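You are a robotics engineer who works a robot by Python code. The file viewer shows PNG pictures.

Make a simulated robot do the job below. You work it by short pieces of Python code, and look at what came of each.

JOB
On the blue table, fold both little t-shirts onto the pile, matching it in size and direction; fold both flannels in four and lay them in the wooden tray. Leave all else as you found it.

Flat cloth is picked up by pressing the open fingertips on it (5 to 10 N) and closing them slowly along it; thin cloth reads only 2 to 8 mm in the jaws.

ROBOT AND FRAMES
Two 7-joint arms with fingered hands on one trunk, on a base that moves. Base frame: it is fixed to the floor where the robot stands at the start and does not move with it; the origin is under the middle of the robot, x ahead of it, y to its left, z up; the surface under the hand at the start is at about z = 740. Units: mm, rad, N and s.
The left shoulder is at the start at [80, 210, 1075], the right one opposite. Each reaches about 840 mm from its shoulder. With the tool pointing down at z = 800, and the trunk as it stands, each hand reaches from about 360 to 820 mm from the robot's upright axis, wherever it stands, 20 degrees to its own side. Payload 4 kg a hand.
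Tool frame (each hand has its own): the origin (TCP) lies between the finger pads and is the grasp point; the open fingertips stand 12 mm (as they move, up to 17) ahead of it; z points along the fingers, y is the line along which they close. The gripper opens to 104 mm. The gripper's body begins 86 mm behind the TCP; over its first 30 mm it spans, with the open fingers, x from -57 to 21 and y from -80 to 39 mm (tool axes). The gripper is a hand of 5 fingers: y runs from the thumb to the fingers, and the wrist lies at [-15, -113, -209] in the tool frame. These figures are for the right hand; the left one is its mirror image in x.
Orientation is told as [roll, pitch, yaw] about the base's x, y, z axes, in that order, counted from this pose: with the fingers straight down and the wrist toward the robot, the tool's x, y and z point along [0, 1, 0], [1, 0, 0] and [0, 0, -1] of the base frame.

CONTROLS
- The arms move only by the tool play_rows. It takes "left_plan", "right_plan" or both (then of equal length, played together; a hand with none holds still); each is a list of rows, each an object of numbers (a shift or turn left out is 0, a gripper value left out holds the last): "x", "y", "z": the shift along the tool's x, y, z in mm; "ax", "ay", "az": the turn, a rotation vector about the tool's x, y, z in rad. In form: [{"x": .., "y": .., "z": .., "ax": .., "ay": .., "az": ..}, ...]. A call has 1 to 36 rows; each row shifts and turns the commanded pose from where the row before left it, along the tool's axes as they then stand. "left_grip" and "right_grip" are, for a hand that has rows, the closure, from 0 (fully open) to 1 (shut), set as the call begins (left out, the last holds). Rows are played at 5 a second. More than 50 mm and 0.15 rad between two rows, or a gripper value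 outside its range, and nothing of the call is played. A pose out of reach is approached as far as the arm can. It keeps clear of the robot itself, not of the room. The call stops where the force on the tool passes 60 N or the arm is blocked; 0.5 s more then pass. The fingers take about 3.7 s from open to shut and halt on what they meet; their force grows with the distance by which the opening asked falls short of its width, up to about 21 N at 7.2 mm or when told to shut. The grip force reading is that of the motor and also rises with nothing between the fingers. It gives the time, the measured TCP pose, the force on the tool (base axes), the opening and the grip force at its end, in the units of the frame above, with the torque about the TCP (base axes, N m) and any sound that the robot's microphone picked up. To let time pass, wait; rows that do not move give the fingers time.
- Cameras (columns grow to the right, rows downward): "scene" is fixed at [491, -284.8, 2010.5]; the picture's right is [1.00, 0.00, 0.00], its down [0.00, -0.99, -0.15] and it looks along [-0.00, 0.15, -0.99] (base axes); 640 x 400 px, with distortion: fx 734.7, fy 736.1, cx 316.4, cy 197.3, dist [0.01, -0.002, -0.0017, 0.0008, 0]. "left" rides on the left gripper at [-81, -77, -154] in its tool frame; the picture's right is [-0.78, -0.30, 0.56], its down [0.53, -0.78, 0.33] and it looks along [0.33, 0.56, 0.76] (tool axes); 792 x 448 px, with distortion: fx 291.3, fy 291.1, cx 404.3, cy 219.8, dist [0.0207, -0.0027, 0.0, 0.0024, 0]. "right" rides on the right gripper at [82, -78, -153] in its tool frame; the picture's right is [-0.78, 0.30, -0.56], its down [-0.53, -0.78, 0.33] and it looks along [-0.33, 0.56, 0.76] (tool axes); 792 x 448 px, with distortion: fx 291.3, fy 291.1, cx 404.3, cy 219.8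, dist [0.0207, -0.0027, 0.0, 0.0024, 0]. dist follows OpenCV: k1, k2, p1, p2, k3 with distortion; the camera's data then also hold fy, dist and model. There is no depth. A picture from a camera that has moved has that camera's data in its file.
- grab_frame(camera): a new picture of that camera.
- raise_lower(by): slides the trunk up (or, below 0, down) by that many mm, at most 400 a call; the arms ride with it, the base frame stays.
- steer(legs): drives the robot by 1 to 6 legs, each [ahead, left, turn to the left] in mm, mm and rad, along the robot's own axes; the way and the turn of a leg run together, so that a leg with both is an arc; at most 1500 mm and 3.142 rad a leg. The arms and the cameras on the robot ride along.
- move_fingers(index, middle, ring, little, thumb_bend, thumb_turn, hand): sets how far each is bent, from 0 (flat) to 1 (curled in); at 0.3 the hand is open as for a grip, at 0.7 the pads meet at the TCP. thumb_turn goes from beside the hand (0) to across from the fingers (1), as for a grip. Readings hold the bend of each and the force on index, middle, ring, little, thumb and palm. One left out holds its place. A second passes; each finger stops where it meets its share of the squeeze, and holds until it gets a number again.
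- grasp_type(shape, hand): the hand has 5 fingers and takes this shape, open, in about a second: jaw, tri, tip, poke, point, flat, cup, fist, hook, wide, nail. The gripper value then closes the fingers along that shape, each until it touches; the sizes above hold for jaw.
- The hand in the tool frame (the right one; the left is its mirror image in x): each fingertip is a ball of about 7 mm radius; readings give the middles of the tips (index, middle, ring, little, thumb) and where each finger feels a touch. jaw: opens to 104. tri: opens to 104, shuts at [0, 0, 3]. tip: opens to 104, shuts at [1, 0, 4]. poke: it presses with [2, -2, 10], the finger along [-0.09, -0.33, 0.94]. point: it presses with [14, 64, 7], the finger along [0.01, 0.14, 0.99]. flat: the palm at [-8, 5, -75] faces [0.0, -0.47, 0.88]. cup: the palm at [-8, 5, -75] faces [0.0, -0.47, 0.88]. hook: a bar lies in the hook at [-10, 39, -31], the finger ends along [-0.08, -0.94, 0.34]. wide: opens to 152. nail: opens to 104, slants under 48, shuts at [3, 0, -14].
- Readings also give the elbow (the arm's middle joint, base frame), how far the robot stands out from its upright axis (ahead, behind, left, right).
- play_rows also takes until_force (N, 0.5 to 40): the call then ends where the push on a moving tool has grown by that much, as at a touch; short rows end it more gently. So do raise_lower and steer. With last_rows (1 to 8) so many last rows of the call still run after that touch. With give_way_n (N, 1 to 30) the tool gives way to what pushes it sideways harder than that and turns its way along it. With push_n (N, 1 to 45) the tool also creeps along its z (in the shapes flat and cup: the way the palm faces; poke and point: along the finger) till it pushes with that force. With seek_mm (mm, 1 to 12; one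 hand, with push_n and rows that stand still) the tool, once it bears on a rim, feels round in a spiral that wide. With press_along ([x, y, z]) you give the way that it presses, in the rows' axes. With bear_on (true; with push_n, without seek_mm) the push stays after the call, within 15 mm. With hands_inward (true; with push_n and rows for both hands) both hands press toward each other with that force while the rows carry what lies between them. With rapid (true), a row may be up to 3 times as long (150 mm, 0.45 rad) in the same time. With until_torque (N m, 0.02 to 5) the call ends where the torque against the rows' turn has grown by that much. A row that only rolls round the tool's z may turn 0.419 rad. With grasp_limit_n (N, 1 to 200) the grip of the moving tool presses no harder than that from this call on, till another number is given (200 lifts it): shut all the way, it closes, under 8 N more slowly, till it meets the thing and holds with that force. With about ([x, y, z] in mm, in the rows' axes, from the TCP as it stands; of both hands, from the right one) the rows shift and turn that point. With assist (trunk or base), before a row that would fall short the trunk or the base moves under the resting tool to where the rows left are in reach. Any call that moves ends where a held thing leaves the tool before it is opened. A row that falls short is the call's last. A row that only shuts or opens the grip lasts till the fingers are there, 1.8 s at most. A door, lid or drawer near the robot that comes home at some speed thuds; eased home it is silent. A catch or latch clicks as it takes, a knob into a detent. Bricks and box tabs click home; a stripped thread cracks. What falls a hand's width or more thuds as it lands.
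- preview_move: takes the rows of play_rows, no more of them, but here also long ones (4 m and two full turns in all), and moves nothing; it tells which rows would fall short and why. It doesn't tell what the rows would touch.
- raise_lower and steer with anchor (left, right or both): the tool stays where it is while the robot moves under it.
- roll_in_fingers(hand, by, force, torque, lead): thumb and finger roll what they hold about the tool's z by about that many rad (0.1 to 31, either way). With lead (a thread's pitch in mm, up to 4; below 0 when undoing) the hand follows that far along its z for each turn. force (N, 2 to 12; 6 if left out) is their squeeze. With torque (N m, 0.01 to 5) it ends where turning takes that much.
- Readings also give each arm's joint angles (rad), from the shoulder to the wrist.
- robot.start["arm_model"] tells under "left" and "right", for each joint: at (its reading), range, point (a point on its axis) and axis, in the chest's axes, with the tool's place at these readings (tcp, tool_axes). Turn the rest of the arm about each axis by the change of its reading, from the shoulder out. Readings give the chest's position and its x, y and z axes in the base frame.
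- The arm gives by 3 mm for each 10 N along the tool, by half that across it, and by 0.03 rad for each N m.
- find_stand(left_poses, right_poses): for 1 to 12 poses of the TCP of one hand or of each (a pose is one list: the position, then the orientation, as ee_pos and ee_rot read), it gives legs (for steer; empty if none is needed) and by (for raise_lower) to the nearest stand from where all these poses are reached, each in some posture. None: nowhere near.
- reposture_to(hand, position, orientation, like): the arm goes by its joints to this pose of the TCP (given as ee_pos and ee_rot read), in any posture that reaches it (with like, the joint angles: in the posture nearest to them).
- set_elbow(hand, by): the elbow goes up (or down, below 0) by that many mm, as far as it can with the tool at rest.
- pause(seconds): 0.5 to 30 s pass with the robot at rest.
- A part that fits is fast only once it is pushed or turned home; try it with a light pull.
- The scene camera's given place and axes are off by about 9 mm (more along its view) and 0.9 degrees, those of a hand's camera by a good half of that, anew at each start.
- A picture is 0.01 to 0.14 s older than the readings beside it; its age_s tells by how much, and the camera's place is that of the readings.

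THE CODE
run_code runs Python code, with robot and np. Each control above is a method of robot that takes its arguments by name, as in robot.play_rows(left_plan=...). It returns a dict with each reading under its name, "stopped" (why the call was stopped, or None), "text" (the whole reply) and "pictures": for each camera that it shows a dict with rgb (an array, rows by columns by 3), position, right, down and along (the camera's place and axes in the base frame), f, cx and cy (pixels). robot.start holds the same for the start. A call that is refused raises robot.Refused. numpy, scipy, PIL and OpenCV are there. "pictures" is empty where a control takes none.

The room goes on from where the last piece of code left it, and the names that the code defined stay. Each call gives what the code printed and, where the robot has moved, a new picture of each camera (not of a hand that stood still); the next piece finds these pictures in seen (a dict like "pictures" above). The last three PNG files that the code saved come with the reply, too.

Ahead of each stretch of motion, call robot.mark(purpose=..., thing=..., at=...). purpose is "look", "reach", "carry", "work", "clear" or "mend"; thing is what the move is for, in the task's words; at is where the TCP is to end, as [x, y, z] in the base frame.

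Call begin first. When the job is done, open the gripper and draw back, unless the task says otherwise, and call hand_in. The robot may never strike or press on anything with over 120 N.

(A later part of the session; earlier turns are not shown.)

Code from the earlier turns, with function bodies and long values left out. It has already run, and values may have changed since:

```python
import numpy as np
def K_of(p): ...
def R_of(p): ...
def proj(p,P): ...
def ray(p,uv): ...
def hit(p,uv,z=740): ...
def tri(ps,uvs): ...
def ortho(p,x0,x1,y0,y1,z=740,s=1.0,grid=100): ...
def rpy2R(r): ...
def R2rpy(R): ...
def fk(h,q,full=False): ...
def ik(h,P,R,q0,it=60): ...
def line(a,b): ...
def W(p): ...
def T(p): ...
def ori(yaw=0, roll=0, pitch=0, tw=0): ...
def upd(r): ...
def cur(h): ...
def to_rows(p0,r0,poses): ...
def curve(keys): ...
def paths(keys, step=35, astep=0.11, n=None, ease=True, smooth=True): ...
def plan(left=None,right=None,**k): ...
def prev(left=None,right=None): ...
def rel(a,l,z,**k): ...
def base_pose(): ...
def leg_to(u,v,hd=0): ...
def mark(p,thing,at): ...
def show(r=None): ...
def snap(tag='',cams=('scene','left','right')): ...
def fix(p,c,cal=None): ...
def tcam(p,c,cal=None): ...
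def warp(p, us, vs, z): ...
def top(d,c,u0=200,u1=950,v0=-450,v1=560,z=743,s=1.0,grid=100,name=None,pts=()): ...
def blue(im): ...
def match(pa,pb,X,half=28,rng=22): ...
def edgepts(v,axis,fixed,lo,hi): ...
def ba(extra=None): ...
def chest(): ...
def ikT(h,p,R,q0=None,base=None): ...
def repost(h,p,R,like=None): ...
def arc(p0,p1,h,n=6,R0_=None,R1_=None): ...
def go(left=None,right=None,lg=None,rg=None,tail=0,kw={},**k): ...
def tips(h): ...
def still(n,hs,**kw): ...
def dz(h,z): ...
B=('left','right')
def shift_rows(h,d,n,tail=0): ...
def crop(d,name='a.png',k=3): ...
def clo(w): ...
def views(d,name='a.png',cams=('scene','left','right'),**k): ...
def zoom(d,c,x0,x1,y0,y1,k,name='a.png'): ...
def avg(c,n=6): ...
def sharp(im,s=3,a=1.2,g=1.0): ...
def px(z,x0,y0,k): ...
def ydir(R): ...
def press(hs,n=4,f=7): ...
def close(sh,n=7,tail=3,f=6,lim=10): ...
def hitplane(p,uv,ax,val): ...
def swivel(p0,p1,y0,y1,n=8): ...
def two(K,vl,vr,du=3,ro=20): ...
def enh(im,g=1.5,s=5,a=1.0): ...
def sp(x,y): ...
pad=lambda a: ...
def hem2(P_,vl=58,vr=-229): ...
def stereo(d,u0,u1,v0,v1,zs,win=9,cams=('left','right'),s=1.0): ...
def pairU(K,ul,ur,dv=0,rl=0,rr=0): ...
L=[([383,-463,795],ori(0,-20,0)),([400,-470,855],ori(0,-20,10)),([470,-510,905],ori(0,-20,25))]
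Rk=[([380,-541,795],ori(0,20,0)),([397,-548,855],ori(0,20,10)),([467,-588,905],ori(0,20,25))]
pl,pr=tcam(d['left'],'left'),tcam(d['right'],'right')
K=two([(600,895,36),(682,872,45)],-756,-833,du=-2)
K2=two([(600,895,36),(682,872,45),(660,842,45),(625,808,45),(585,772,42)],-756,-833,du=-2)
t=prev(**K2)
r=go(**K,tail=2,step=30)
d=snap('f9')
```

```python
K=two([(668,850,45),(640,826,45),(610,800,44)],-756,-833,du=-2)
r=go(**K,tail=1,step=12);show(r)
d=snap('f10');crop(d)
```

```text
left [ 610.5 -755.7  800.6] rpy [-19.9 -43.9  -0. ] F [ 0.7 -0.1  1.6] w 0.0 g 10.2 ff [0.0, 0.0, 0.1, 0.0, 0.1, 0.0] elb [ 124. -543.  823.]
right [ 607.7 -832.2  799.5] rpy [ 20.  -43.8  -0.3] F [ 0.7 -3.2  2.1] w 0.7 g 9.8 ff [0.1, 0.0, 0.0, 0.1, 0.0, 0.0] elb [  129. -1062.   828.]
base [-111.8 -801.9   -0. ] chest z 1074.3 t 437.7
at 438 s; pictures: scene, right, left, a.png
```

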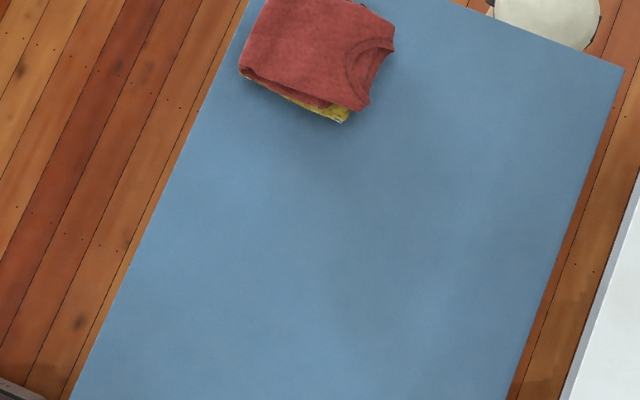

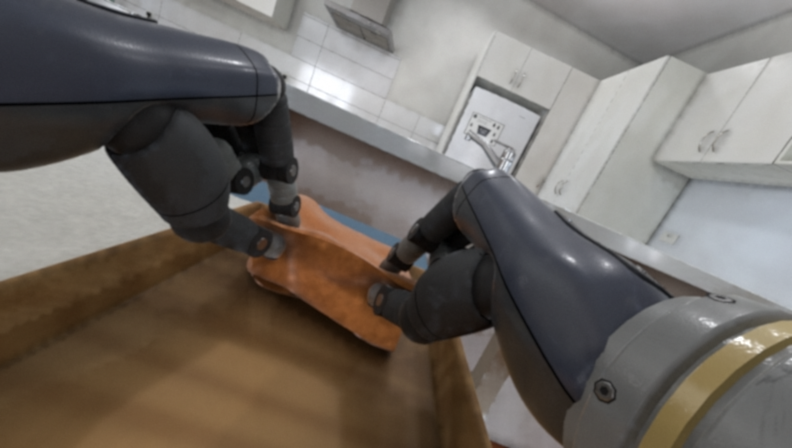

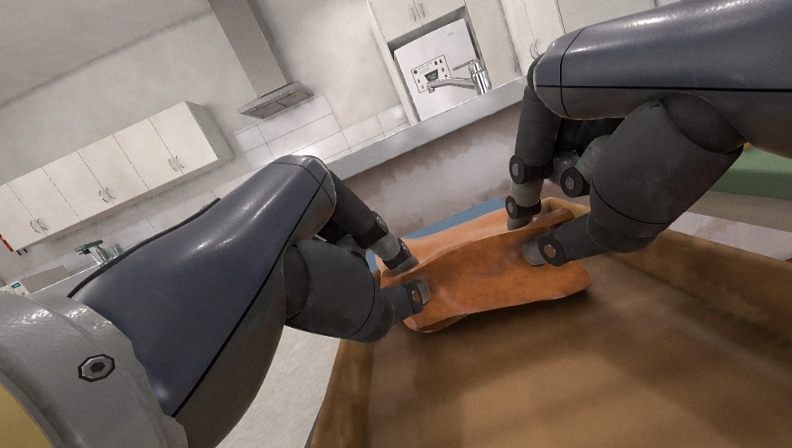

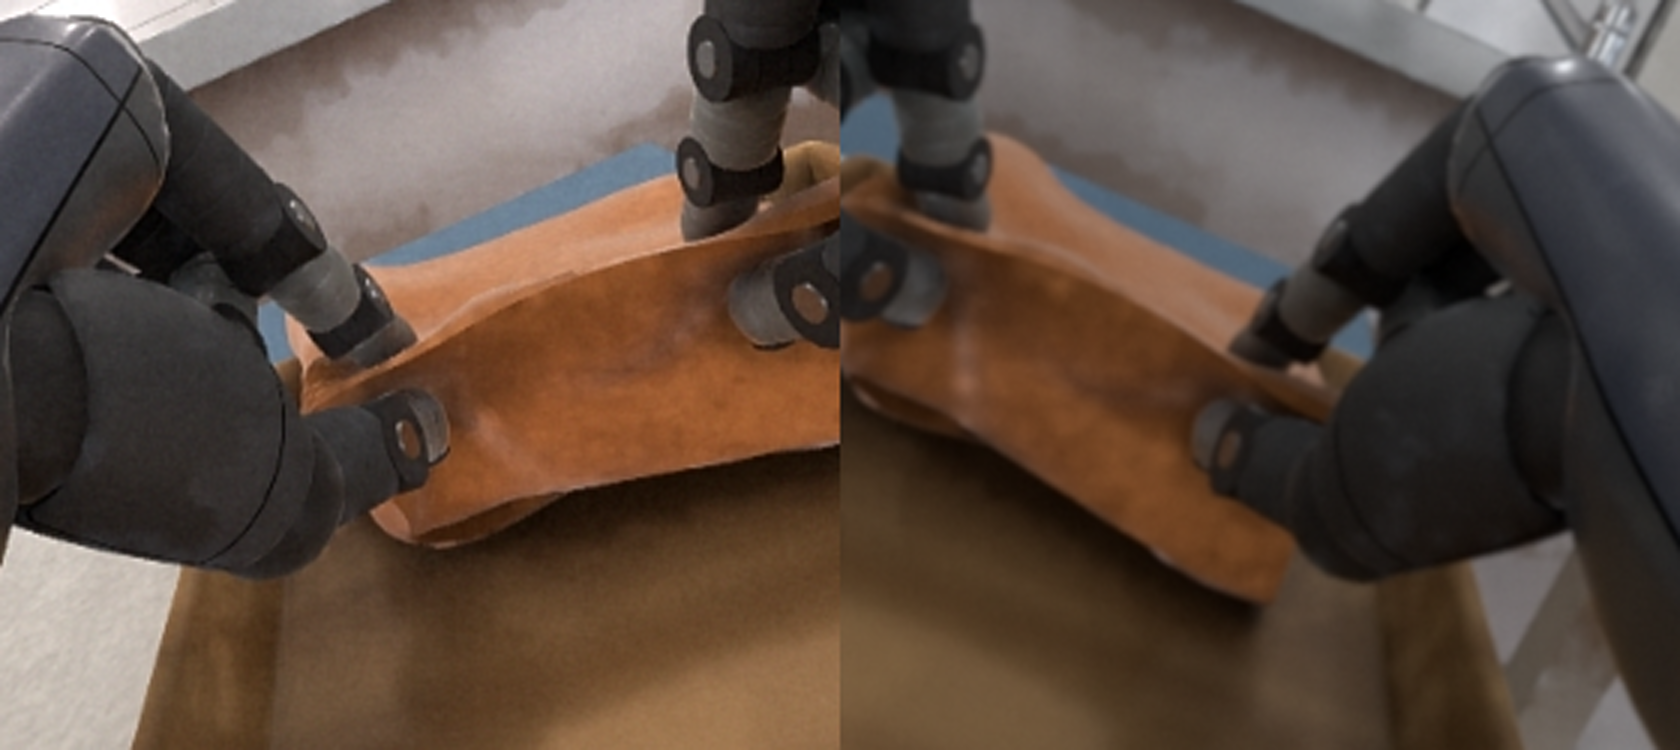

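```python
K=two([(590,786,43),(574,773,42)],-756,-833,du=-2)
r=go(**K,tail=1,step=10);show(r)
d=snap('f11');crop(d)
```

```text
left [ 573.8 -756.   772.6] rpy [-20.  -42.3   0.2] F [ 1.4 -0.5  2.2] w 0.0 g 10.2 ff [0.0, 0.1, 0.0, 0.0, 0.0, 0.0] elb [  88. -545.  803.]
right [ 572.5 -833.1  773.3] rpy [ 19.8 -42.2   0.3] F [-0.4 -2.3  1. ] w 0.7 g 9.8 ff [0.0, 0.1, 0.0, 0.0, 0.0, 0.1] elb [   99. -1069.   811.]
base [-111.8 -801.9   -0. ] chest z 1074.1 t 439.7
at 440 s; pictures: scene, right, left, a.png
```

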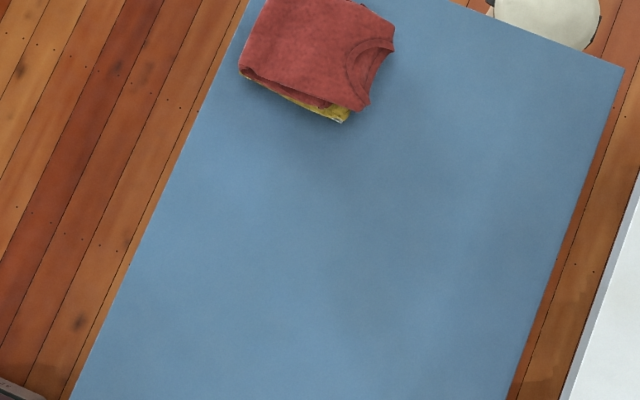

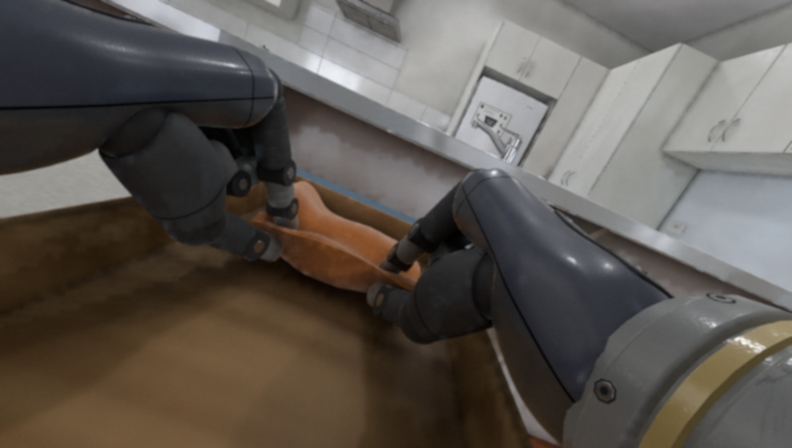

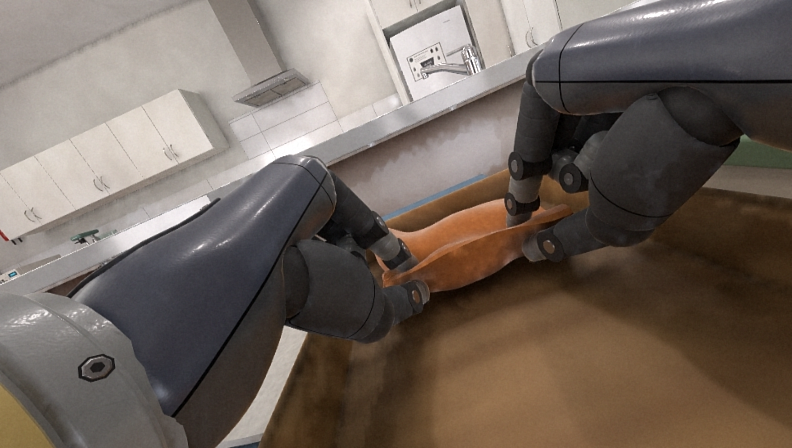

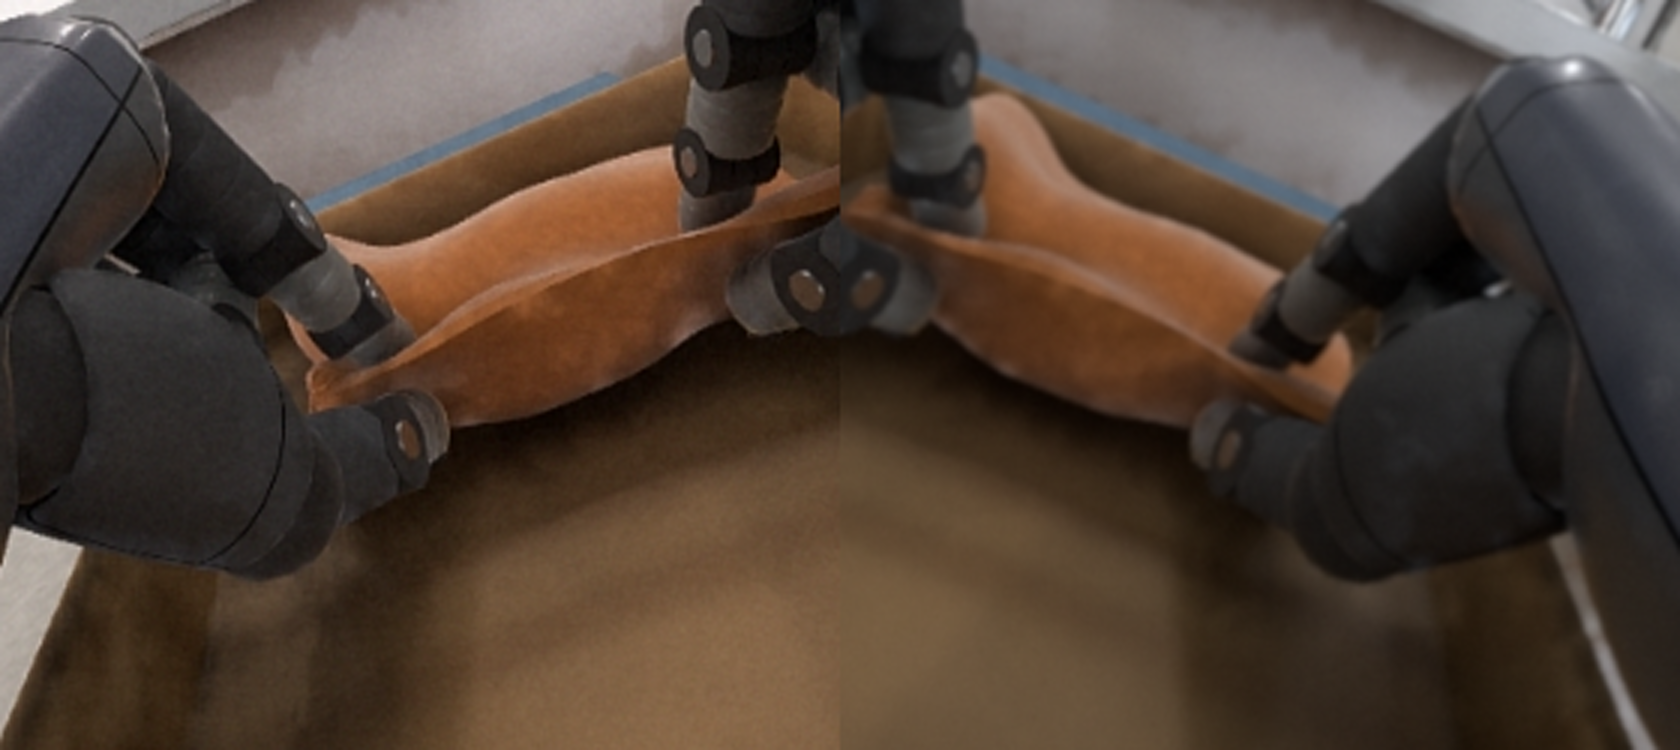

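```python
mark('clear','orange flannel',[520,-745,900])
r=upd(robot.play_rows(left_plan=shift_rows('left',[-3,0,6],4,tail=2),right_plan=shift_rows('right',[-3,0,6],4,tail=2),left_grip=clo(26),right_grip=clo(26)));print(r['stopped'])
if r['stopped']: r=still(3,B,left_grip=clo(26),right_grip=clo(26))
L=[([548,-756,784],ori(0,-20,42)),([530,-750,825],ori(0,-20,30)),([525,-730,890],ori(0,-20,10))]
Rk=[([546,-833,784],ori(0,20,42)),([528,-838,825],ori(0,20,30)),([523,-850,890],ori(0,20,10))]
r=go(left=L,right=Rk,tail=1,step=20);show(r)
d=snap('f12');views(d,cams=('left','right'),u0=460,u1=820,v0=-920,v1=-600,s=2.5,grid=20,z=762)
```

```text
None
left [ 524.6 -730.1  890.3] rpy [-20.2 -10.    0.2] F [-0.   0.3  0.8] w 27.0 g 0.1 ff [0.0, 0.0, 0.1, 0.0, 0.1, 0.0] elb [ 183. -485.  894.]
right [ 523.7 -850.7  889.7] rpy [20.  -9.9 -0.2] F [ 0.1 -4.3  0.2] w 27.0 g 0.1 ff [0.1, 0.1, 0.0, 0.1, 0.0, 0.0] elb [  194. -1129.   918.]
base [-111.8 -801.9   -0. ] chest z 1074.1 t 443.1
at 443 s; pictures: scene, right, left, a.png
```

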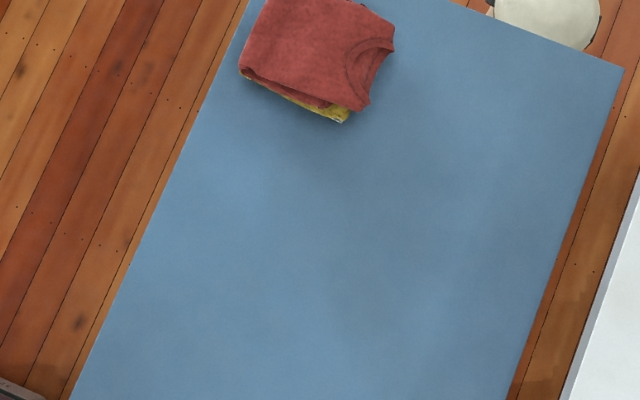

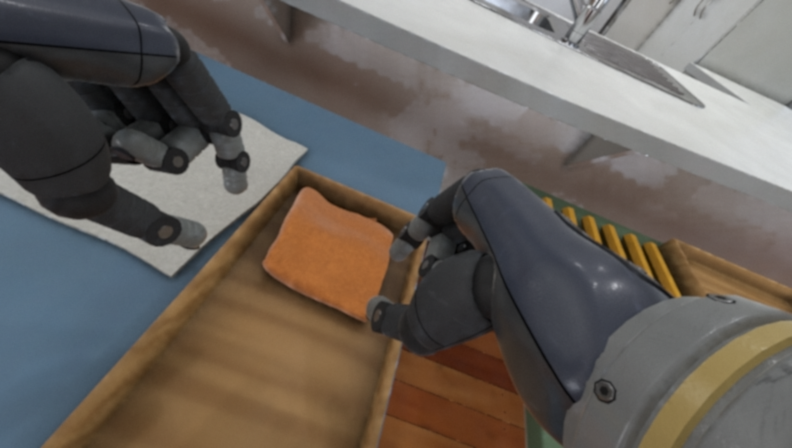

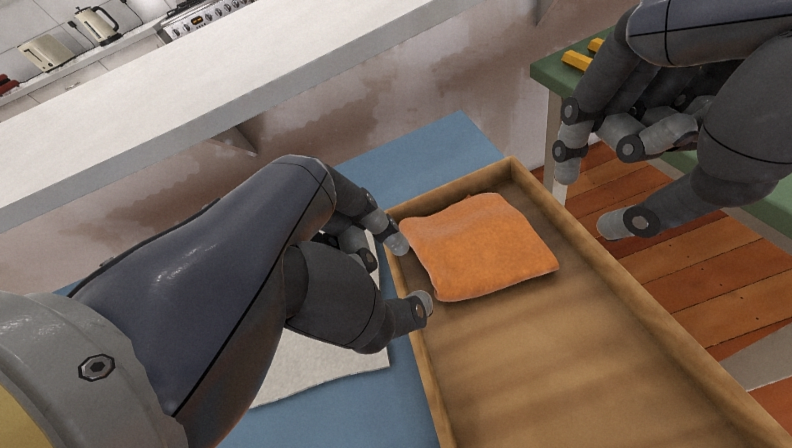

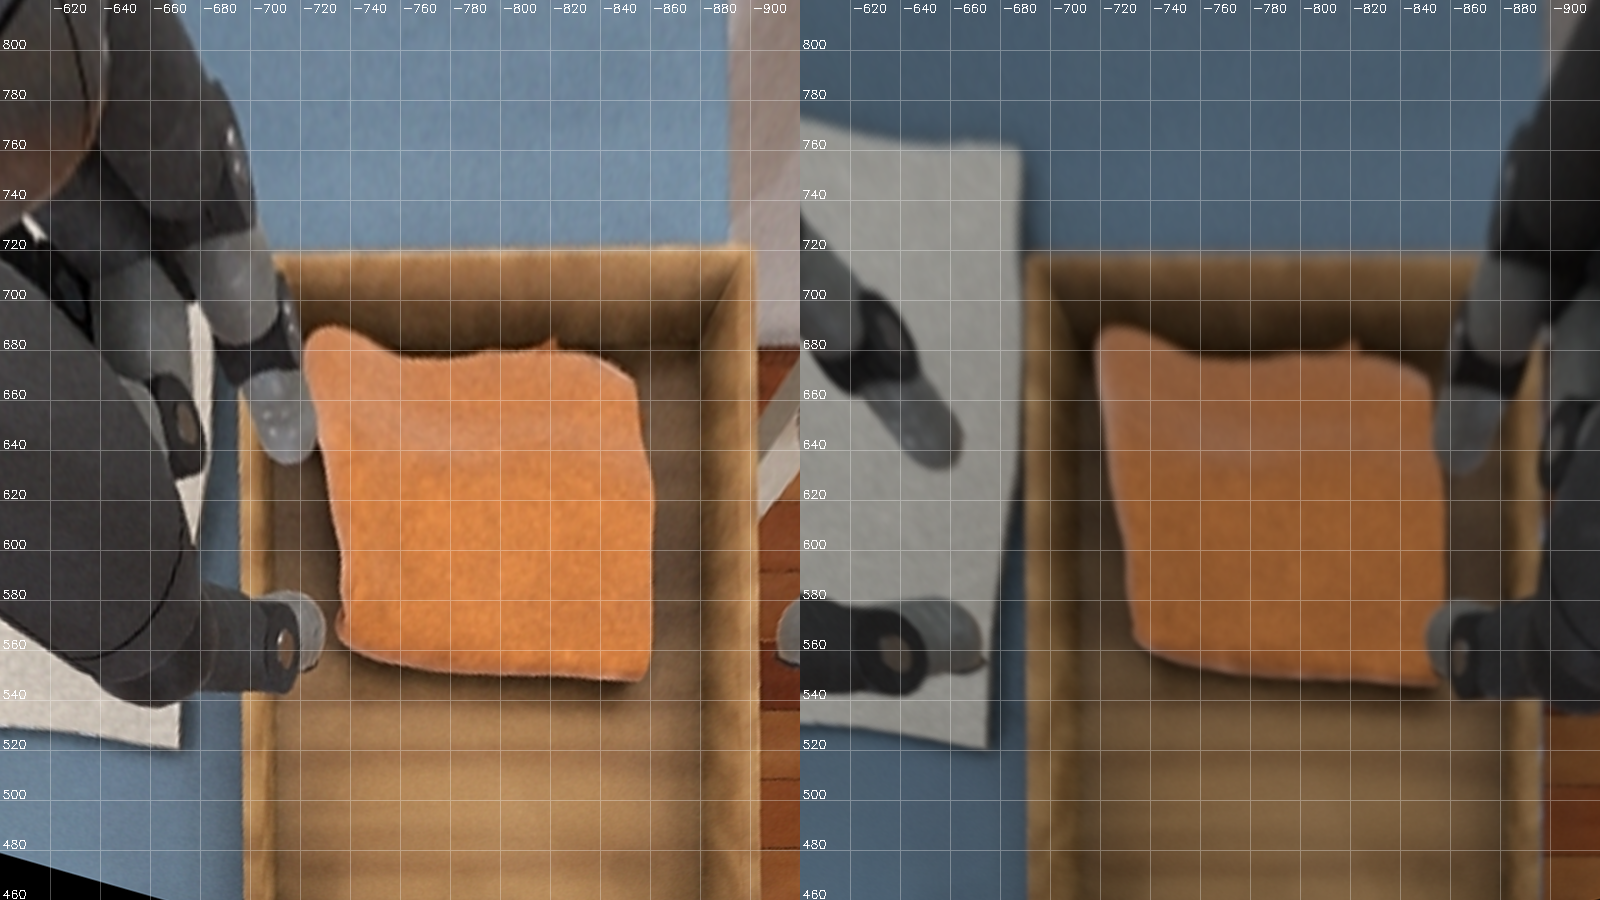

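```python
mark('reach','white flannel',[742,-554,757])
r=upd(robot.steer(legs=[leg_to(-70,-560),leg_to(70,-535)] if False else [[40,245,0],[140,22,0]]));show(r)
d=snap('g0');views(d,cams=('left','right'),u0=480,u1=860,v0=-760,v1=-360,s=2,grid=20,z=744)
```

```text
left [ 706.6 -462.3  889. ] rpy [-20.  -10.1   0.1] F [-0.5  0.4  0.5] w 27.0 g 0.1 ff [0.1, 0.0, 0.0, 0.0, 0.1, 0.1] elb [ 363. -217.  895.]
right [ 705.5 -582.6  888.8] rpy [20.3 -9.9 -0.3] F [ 2.2 -3.2  2. ] w 27.0 g 0.0 ff [0.0, 0.0, 0.1, 0.1, 0.0, 0.0] elb [ 374. -860.  917.]
base [  64.9 -532.5   -0.2] chest z 1074.2 t 446.4
at 446 s; pictures: scene, right, left, a.png
```

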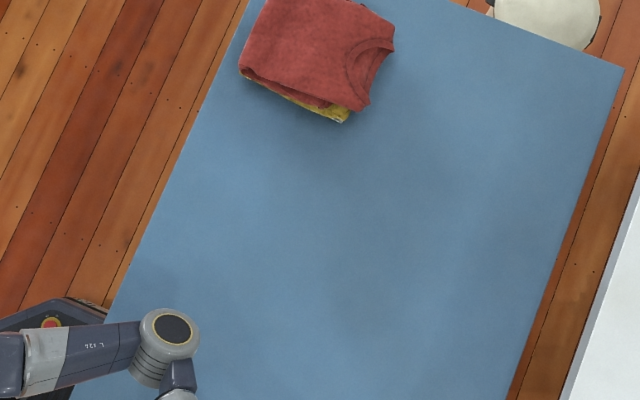

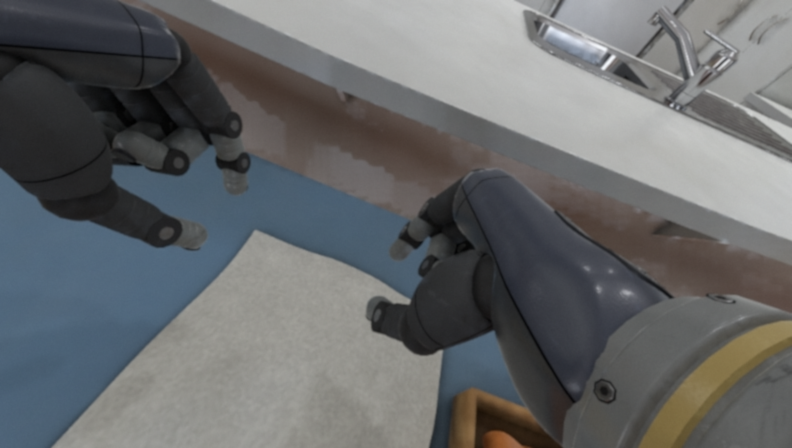

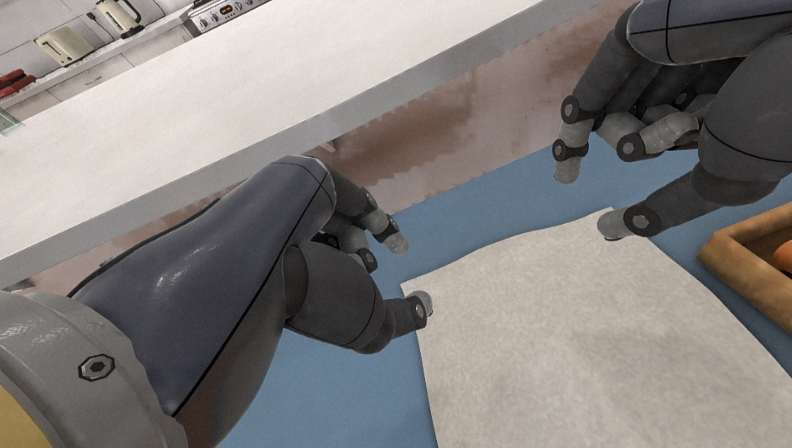

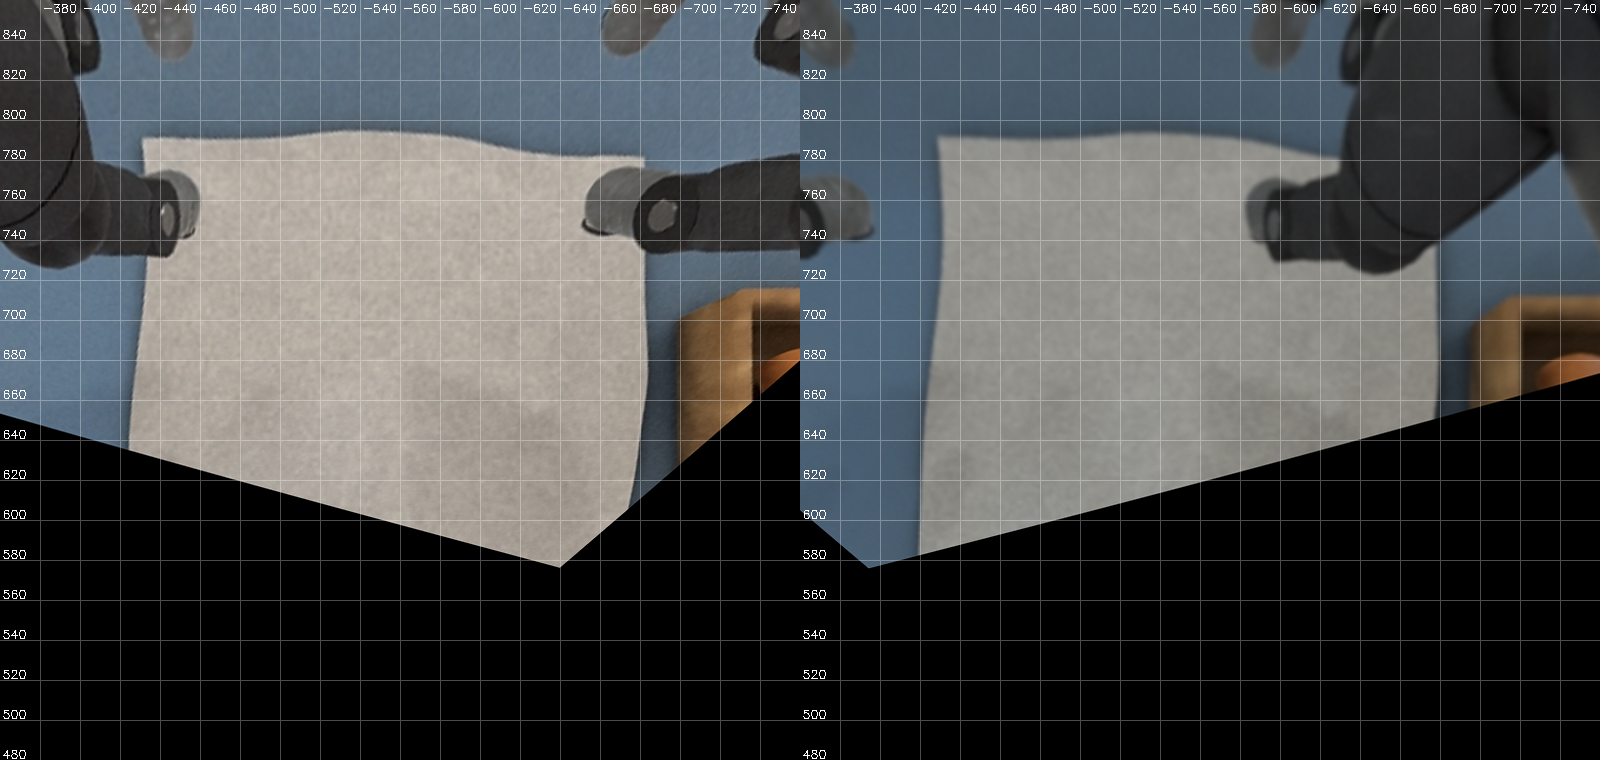

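```python
L=[([735,-490,860],ori(-55,0,0)),([737,-554.5,795],ori(-93,12,0))];Rk=[([610,-625,860],ori(50,6,0)),([582,-545,795],ori(87,0,0))]
ext_L=[([737,-554,755],ori(-93,12,0)),([730,-600,868],ori(-90,14,30)),([730,-465,763],ori(-90,14,32))]
ext_R=[([582,-545,755],ori(87,0,0)),([575,-596,868],ori(90,0,-30)),([575,-461,763],ori(90,0,-32))]
t=prev(L+ext_L,Rk+ext_R);print(t[:900])
if t.startswith('every'):
    r=go(left=L,right=Rk,lg=clo(56),rg=clo(56),tail=1)
    show(r);print(tips('left')[[0,4]].round(1),tips('right')[[0,4]].round(1))
    d=snap('g1');views(d,cams=('left','right'),u0=480,u1=860,v0=-760,v1=-360,s=2,grid=20,z=744)
```

```text
every row is in reach
left fingertips at the last pose, as now bent (base frame): [[494.0, -724.0, 772.0], [509.0, -678.0, 802.0], [525.0, -675.0, 811.0], [535.0, -673.0, 818.0], [508.0, -690.0, 750.0]]
right fingertips at the last pose, as now bent (base frame): [[365.0, -629.0, 748.0], [376.0, -626.0, 806.0], [391.0, -631.0, 813.0], [402.0, -633.0, 820.0], [351.0, -662.0, 772.0]]
left [ 736.7 -554.2  796.2] rpy [ 11.8   0.  -92.7] F [-0.3 -0.   2.9] w 55.1 g 0.0 ff [0.0, 0.0, 0.1, 0.0, 0.0, 0.0] elb [ 433. -325.  982.]
right [ 581.1 -545.4  795.6] rpy [ 0.1 -0.1 87. ] F [-0.1 -1.4 -0.5] w 55.5 g 0.1 ff [0.0, 0.0, 0.0, 0.0, 0.0, 0.1] elb [ 377. -856.  919.]
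base [  65.  -532.5   -0.2] chest z 1074.5 t 451.4
[[ 736.2 -589.8  792.2]
 [ 739.1 -517.5  793.4]] [[ 582.9 -510.3  792. ]
 [ 578.9 -581.1  792.9]]
at 451 s; pictures: scene, right, left, a.png
```

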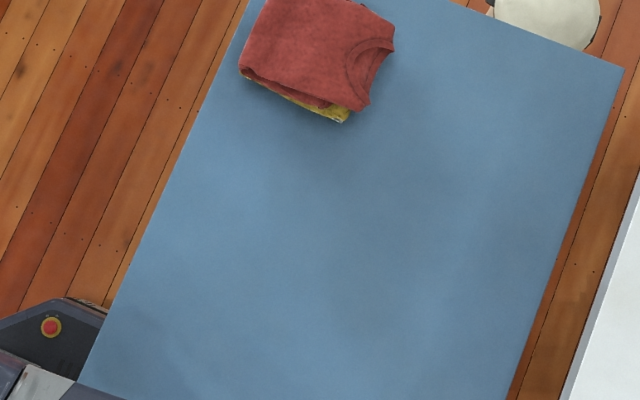

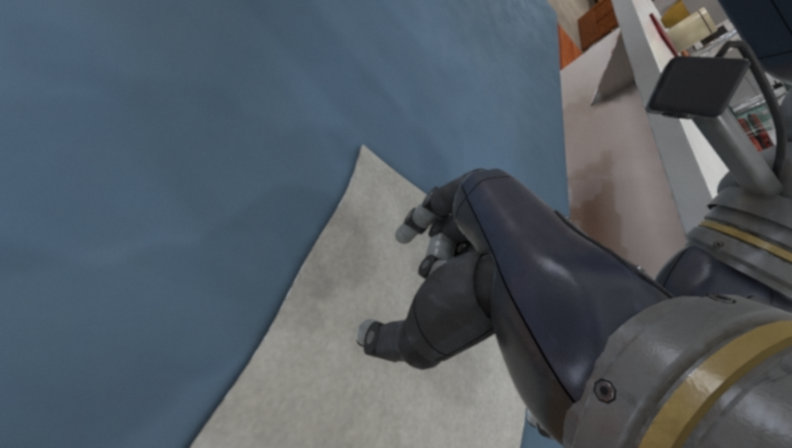

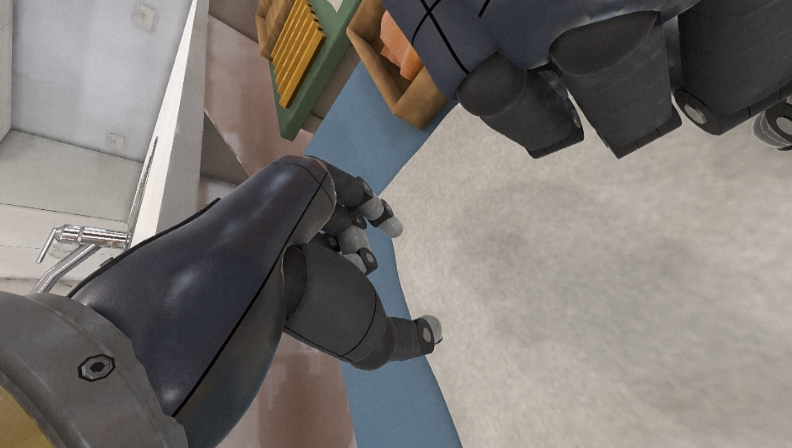

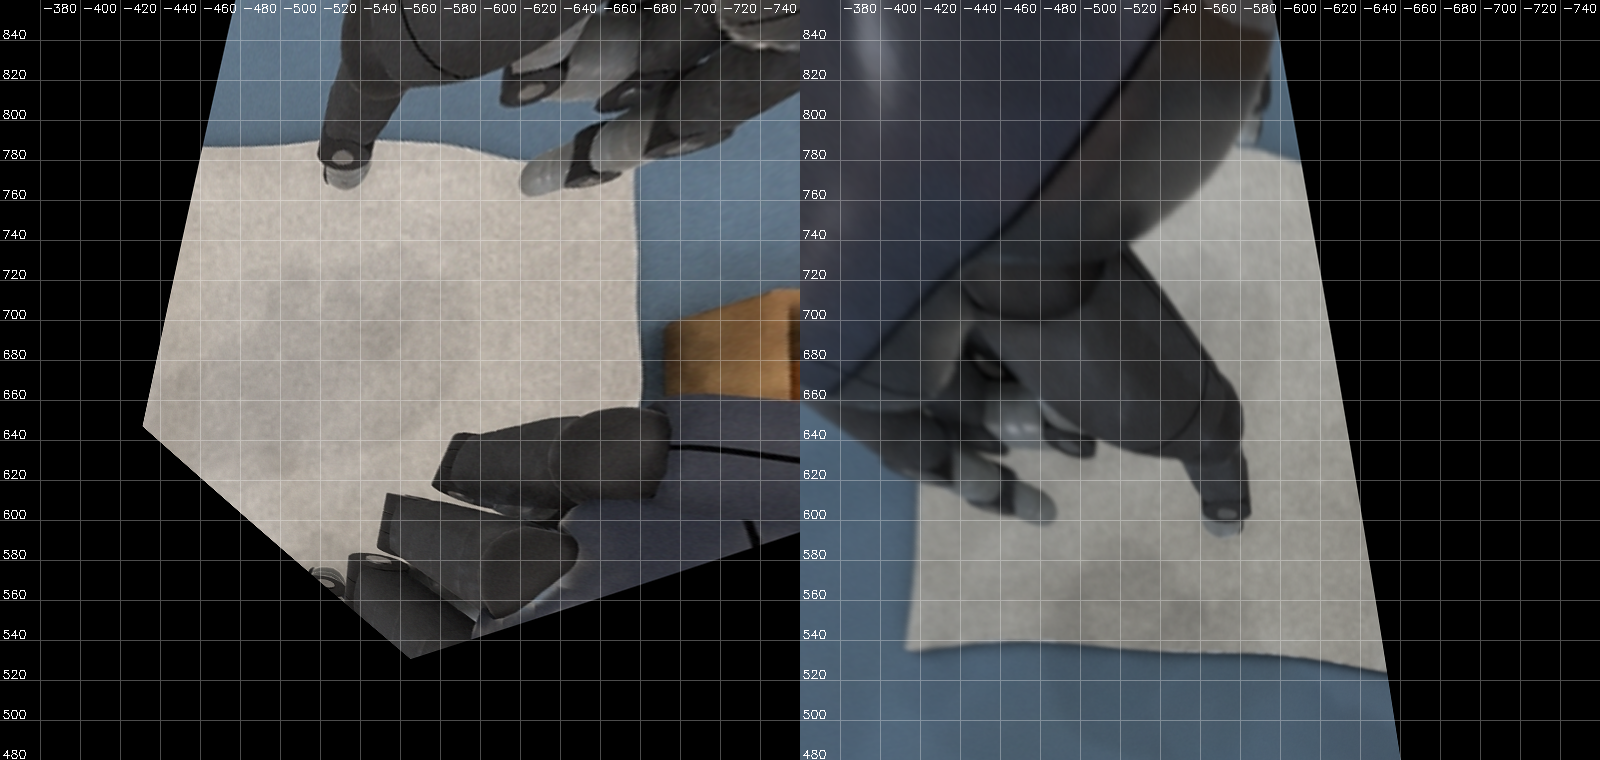

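```python
r=go(left=[([736,-553,757],ori(-93,12,0))],right=[([583,-544,757],ori(87,0,0))],tail=1)
show(r)
r=press(B,4,6);show(r);print(tips('left')[[0,4]].round(1),tips('right')[[0,4]].round(1))
mark('work','white flannel',[736,-553,753])
r=close({'left':0,'right':0},n=8,tail=3,f=6,lim=10);show(r)
d=snap('g2');views(d,cams=('left','right'),u0=480,u1=860,v0=-730,v1=-390,s=2.2,grid=20,z=744)
```

```text
left [ 735.8 -553.4  756.8] rpy [ 12.2   0.2 -93.2] F [-0.   0.6  1.3] w 55.1 g 0.1 ff [0.0, 0.1, 0.0, 0.0, 0.1, 0.0] elb [ 428. -331.  968.]
right [ 583.6 -543.8  756.6] rpy [-0.4  0.2 87. ] F [ 0.4 -2.3  0.9] w 55.5 g 0.1 ff [0.0, 0.0, 0.0, 0.1, 0.0, 0.1] elb [ 369. -854.  905.]
base [  65.  -532.5   -0.2] chest z 1073.5 t 453.0
left [ 736.7 -553.   752.8] rpy [ 12.2   0.2 -93.2] F [-0.4 -0.4  2.9] w 55.1 g 0.0 ff [0.0, 0.0, 0.0, 0.0, 0.0, 0.1] elb [ 428. -334.  969.]
right [ 583.7 -543.2  754.1] rpy [-0.4  0.1 87. ] F [-0.8 -2.8  4.1] w 55.5 g 0.1 ff [0.0, 0.0, 0.1, 0.1, 0.0, 0.0] elb [ 369. -853.  904.]
base [  64.9 -532.5   -0.2] chest z 1073.6 t 454.0
[[ 735.9 -588.5  748.6]
 [ 739.3 -516.3  750.1]] [[ 585.5 -508.2  750.3]
 [ 581.4 -580.5  751.7]]
left tips [[733.3, -557.4, 748.9], [737.8, -540.7, 749.1]] w 0.0 g 10.1
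right tips [[582.1, -538.6, 750.6], [583.3, -557.2, 751.5]] w 0.0 g 9.6
left [ 736.  -553.6  753.8] rpy [ 12.2   0.2 -93.2] F [-2.7  0.2  5.7] w 0.0 g 10.1 ff [0.0, 0.1, 0.0, 0.1, 0.1, 0.1] elb [ 429. -335.  970.]
right [ 583.9 -543.2  755.1] rpy [-0.6  0.  86.9] F [ 0.1 -2.3  6.1] w 0.0 g 9.6 ff [0.1, 0.0, 0.0, 0.0, 0.0, 0.0] elb [ 369. -853.  904.]
base [  65.  -532.5   -0.2] chest z 1073.5 t 459.0
at 459 s; pictures: scene, right, left, a.png
```

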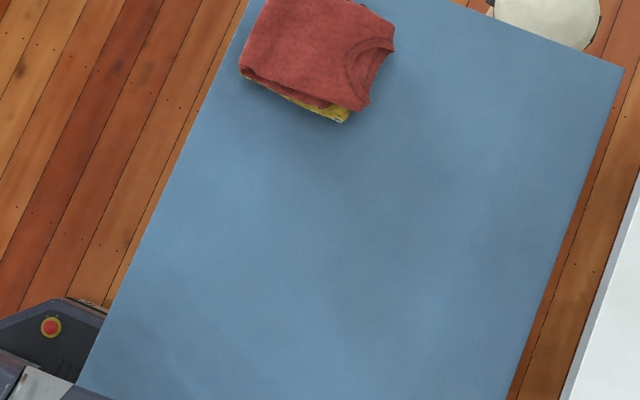

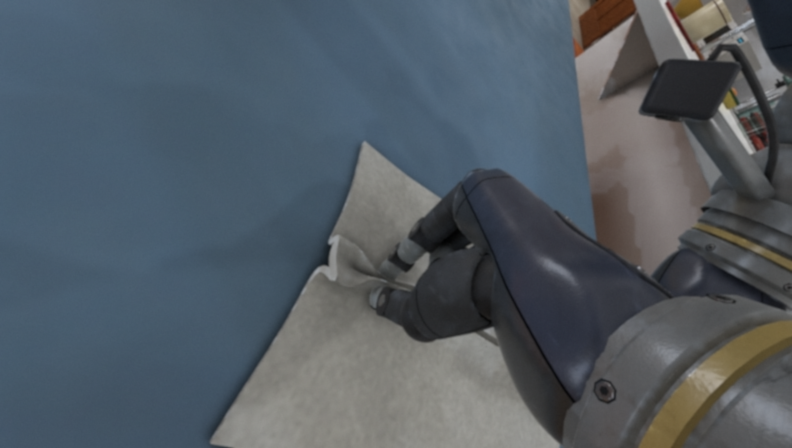

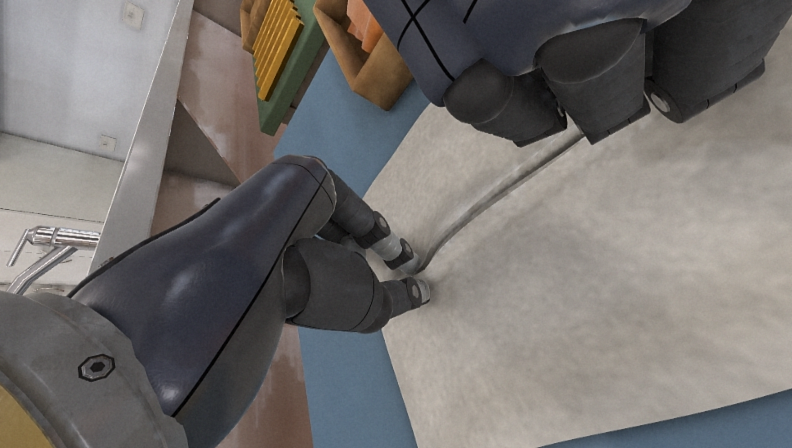

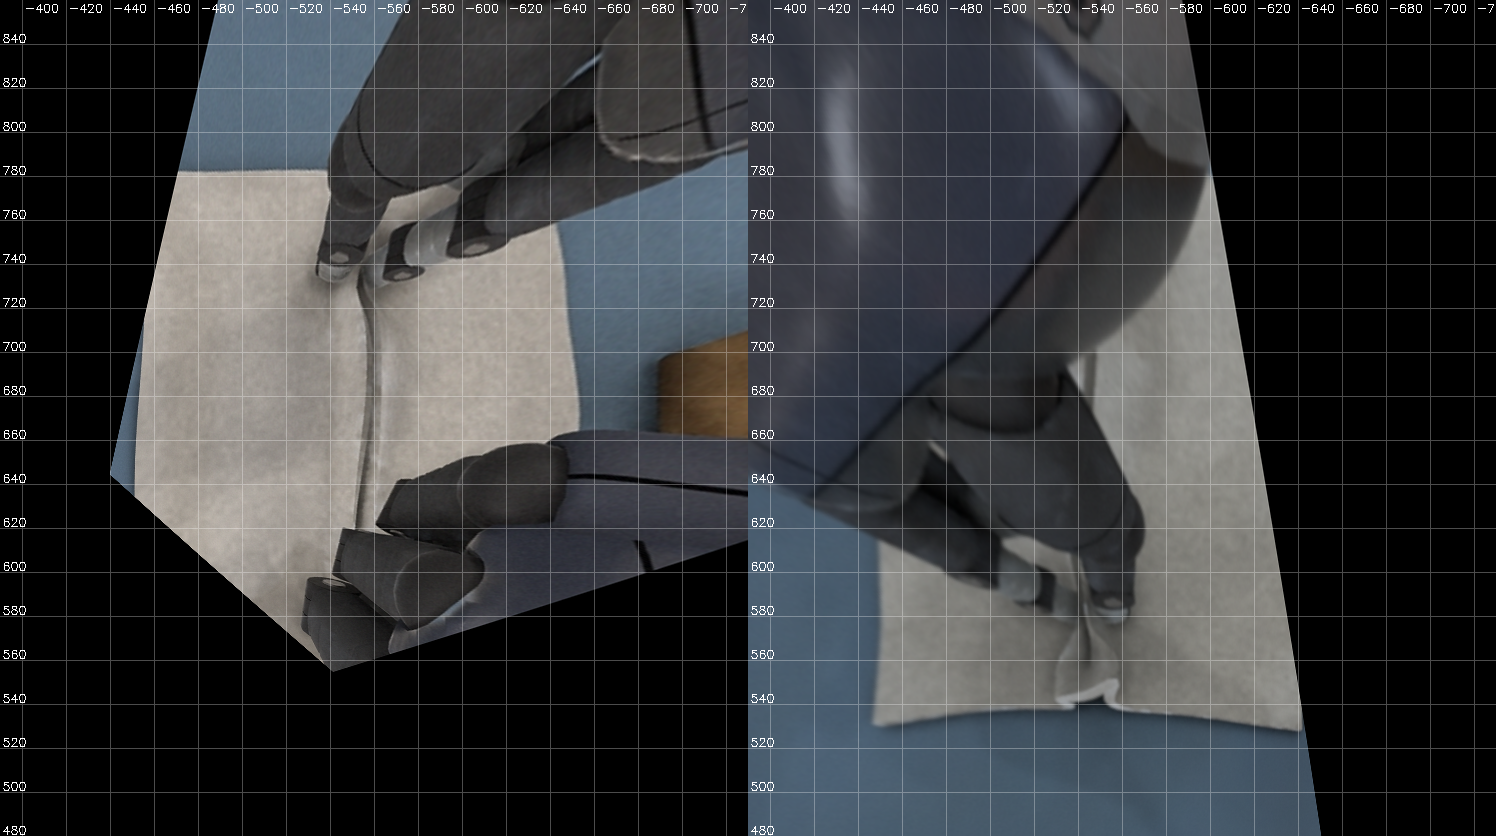

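```python
mark('work','white flannel',[728,-600,868])
L=[([736,-553,790],ori(-93,12,0)),([733,-566,840],ori(-92,13,12)),([728,-600,868],ori(-90,14,30))]
Rk=[([584,-543,790],ori(87,0,0)),([581,-559,840],ori(88,0,-12)),([575.5,-596,868],ori(90,0,-30))]
r=go(left=L,right=Rk,tail=2,step=20);show(r)
d=snap('g3');crop(d)
```

```text
left [ 728.4 -599.1  867.2] rpy [ 13.9 -30.  -89.9] F [-0.7  1.4  0.5] w 0.0 g 10.1 ff [0.0, 0.0, 0.0, 0.1, 0.1, 0.1] elb [ 409. -306.  928.]
right [ 575.9 -596.   865.3] rpy [ 0.8 30.  90.6] F [0.2 0.4 1.9] w 0.0 g 10.4 ff [0.0, 0.0, 0.1, 0.0, 0.0, 0.0] elb [ 429. -827. 1016.]
base [  65.  -532.5   -0.2] chest z 1074.2 t 461.7
at 463 s; pictures: scene, right, left, a.png
```

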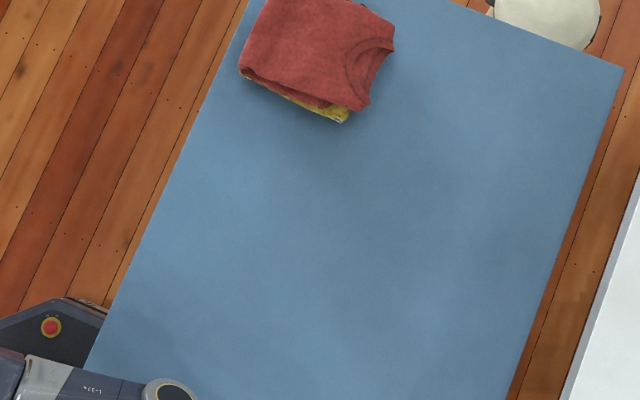

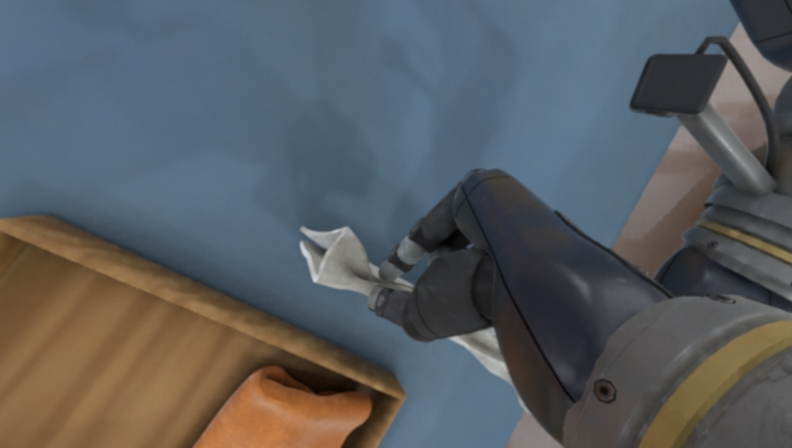

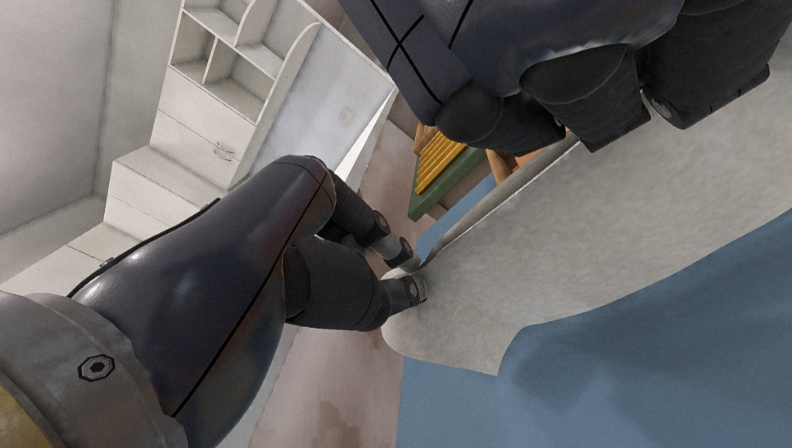

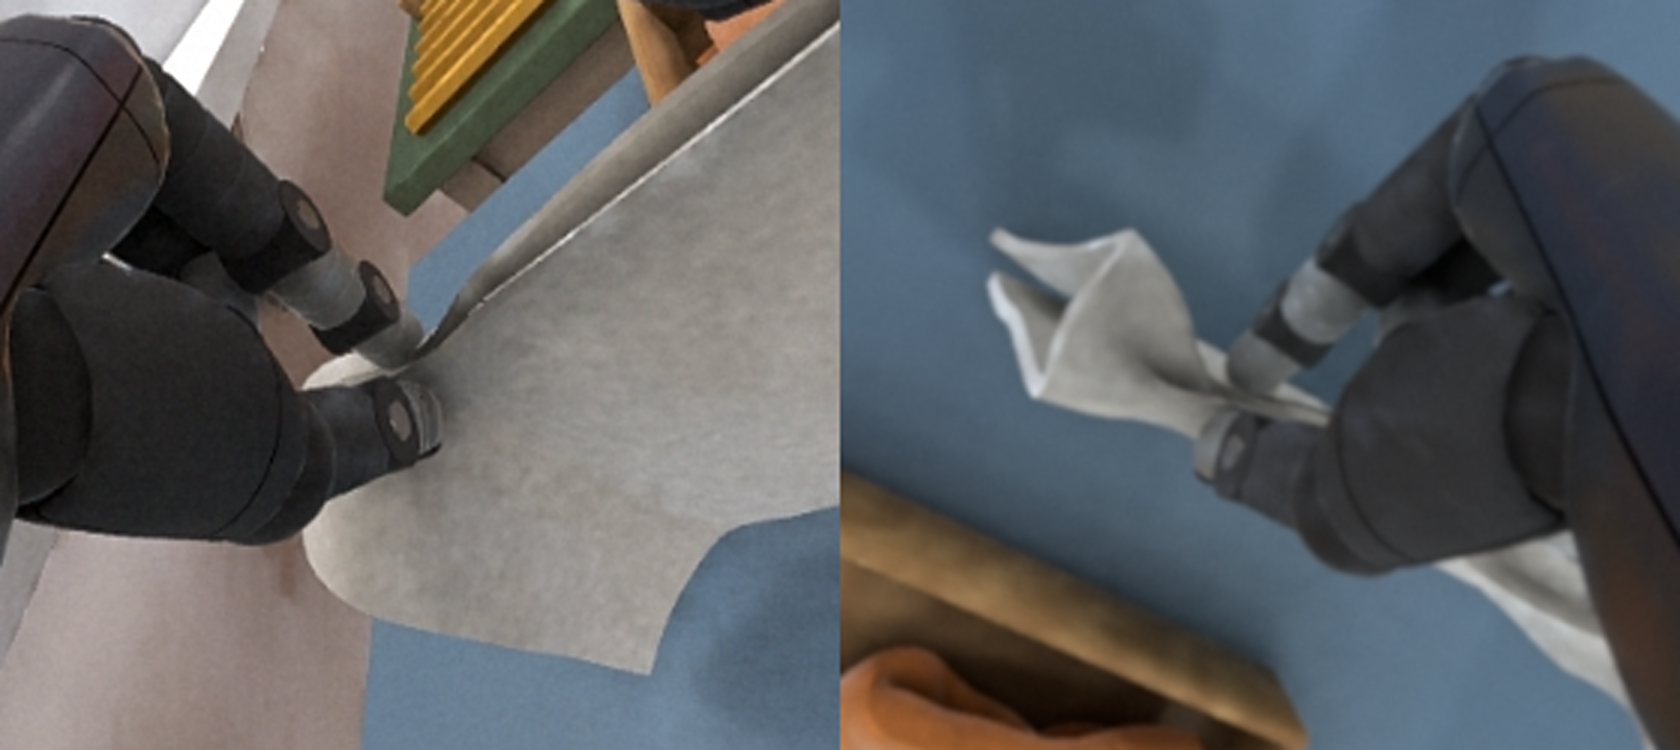

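```python
mark('work','white flannel',[728,-465,763])
K=pairU([(-578,841,30),(-540,815,31),(-500,790,32),(-472,769,32),(-465,763,32)],728,575.5,dv=4,rl=14)
r=go(**K,tail=1,step=14);show(r)
d=snap('g4');views(d,cams=('left','right'),u0=490,u1=830,v0=-680,v1=-380,s=2.4,grid=20,z=747)
```

```text
left [ 728.  -465.7  762.1] rpy [ 13.9 -32.  -89.9] F [-1.6  0.8  1.3] w 0.0 g 10.0 ff [0.0, 0.0, 0.0, 0.1, 0.0, 0.1] elb [ 390. -264.  906.]
right [ 576.5 -461.5  762.7] rpy [-0.3 32.1 89.9] F [-0.5 -0.9  1.5] w 0.0 g 9.9 ff [0.1, 0.0, 0.0, 0.0, 0.1, 0.1] elb [ 433. -705.  990.]
base [  65.  -532.5   -0.2] chest z 1073.6 t 467.7
at 468 s; pictures: scene, right, left, a.png
```

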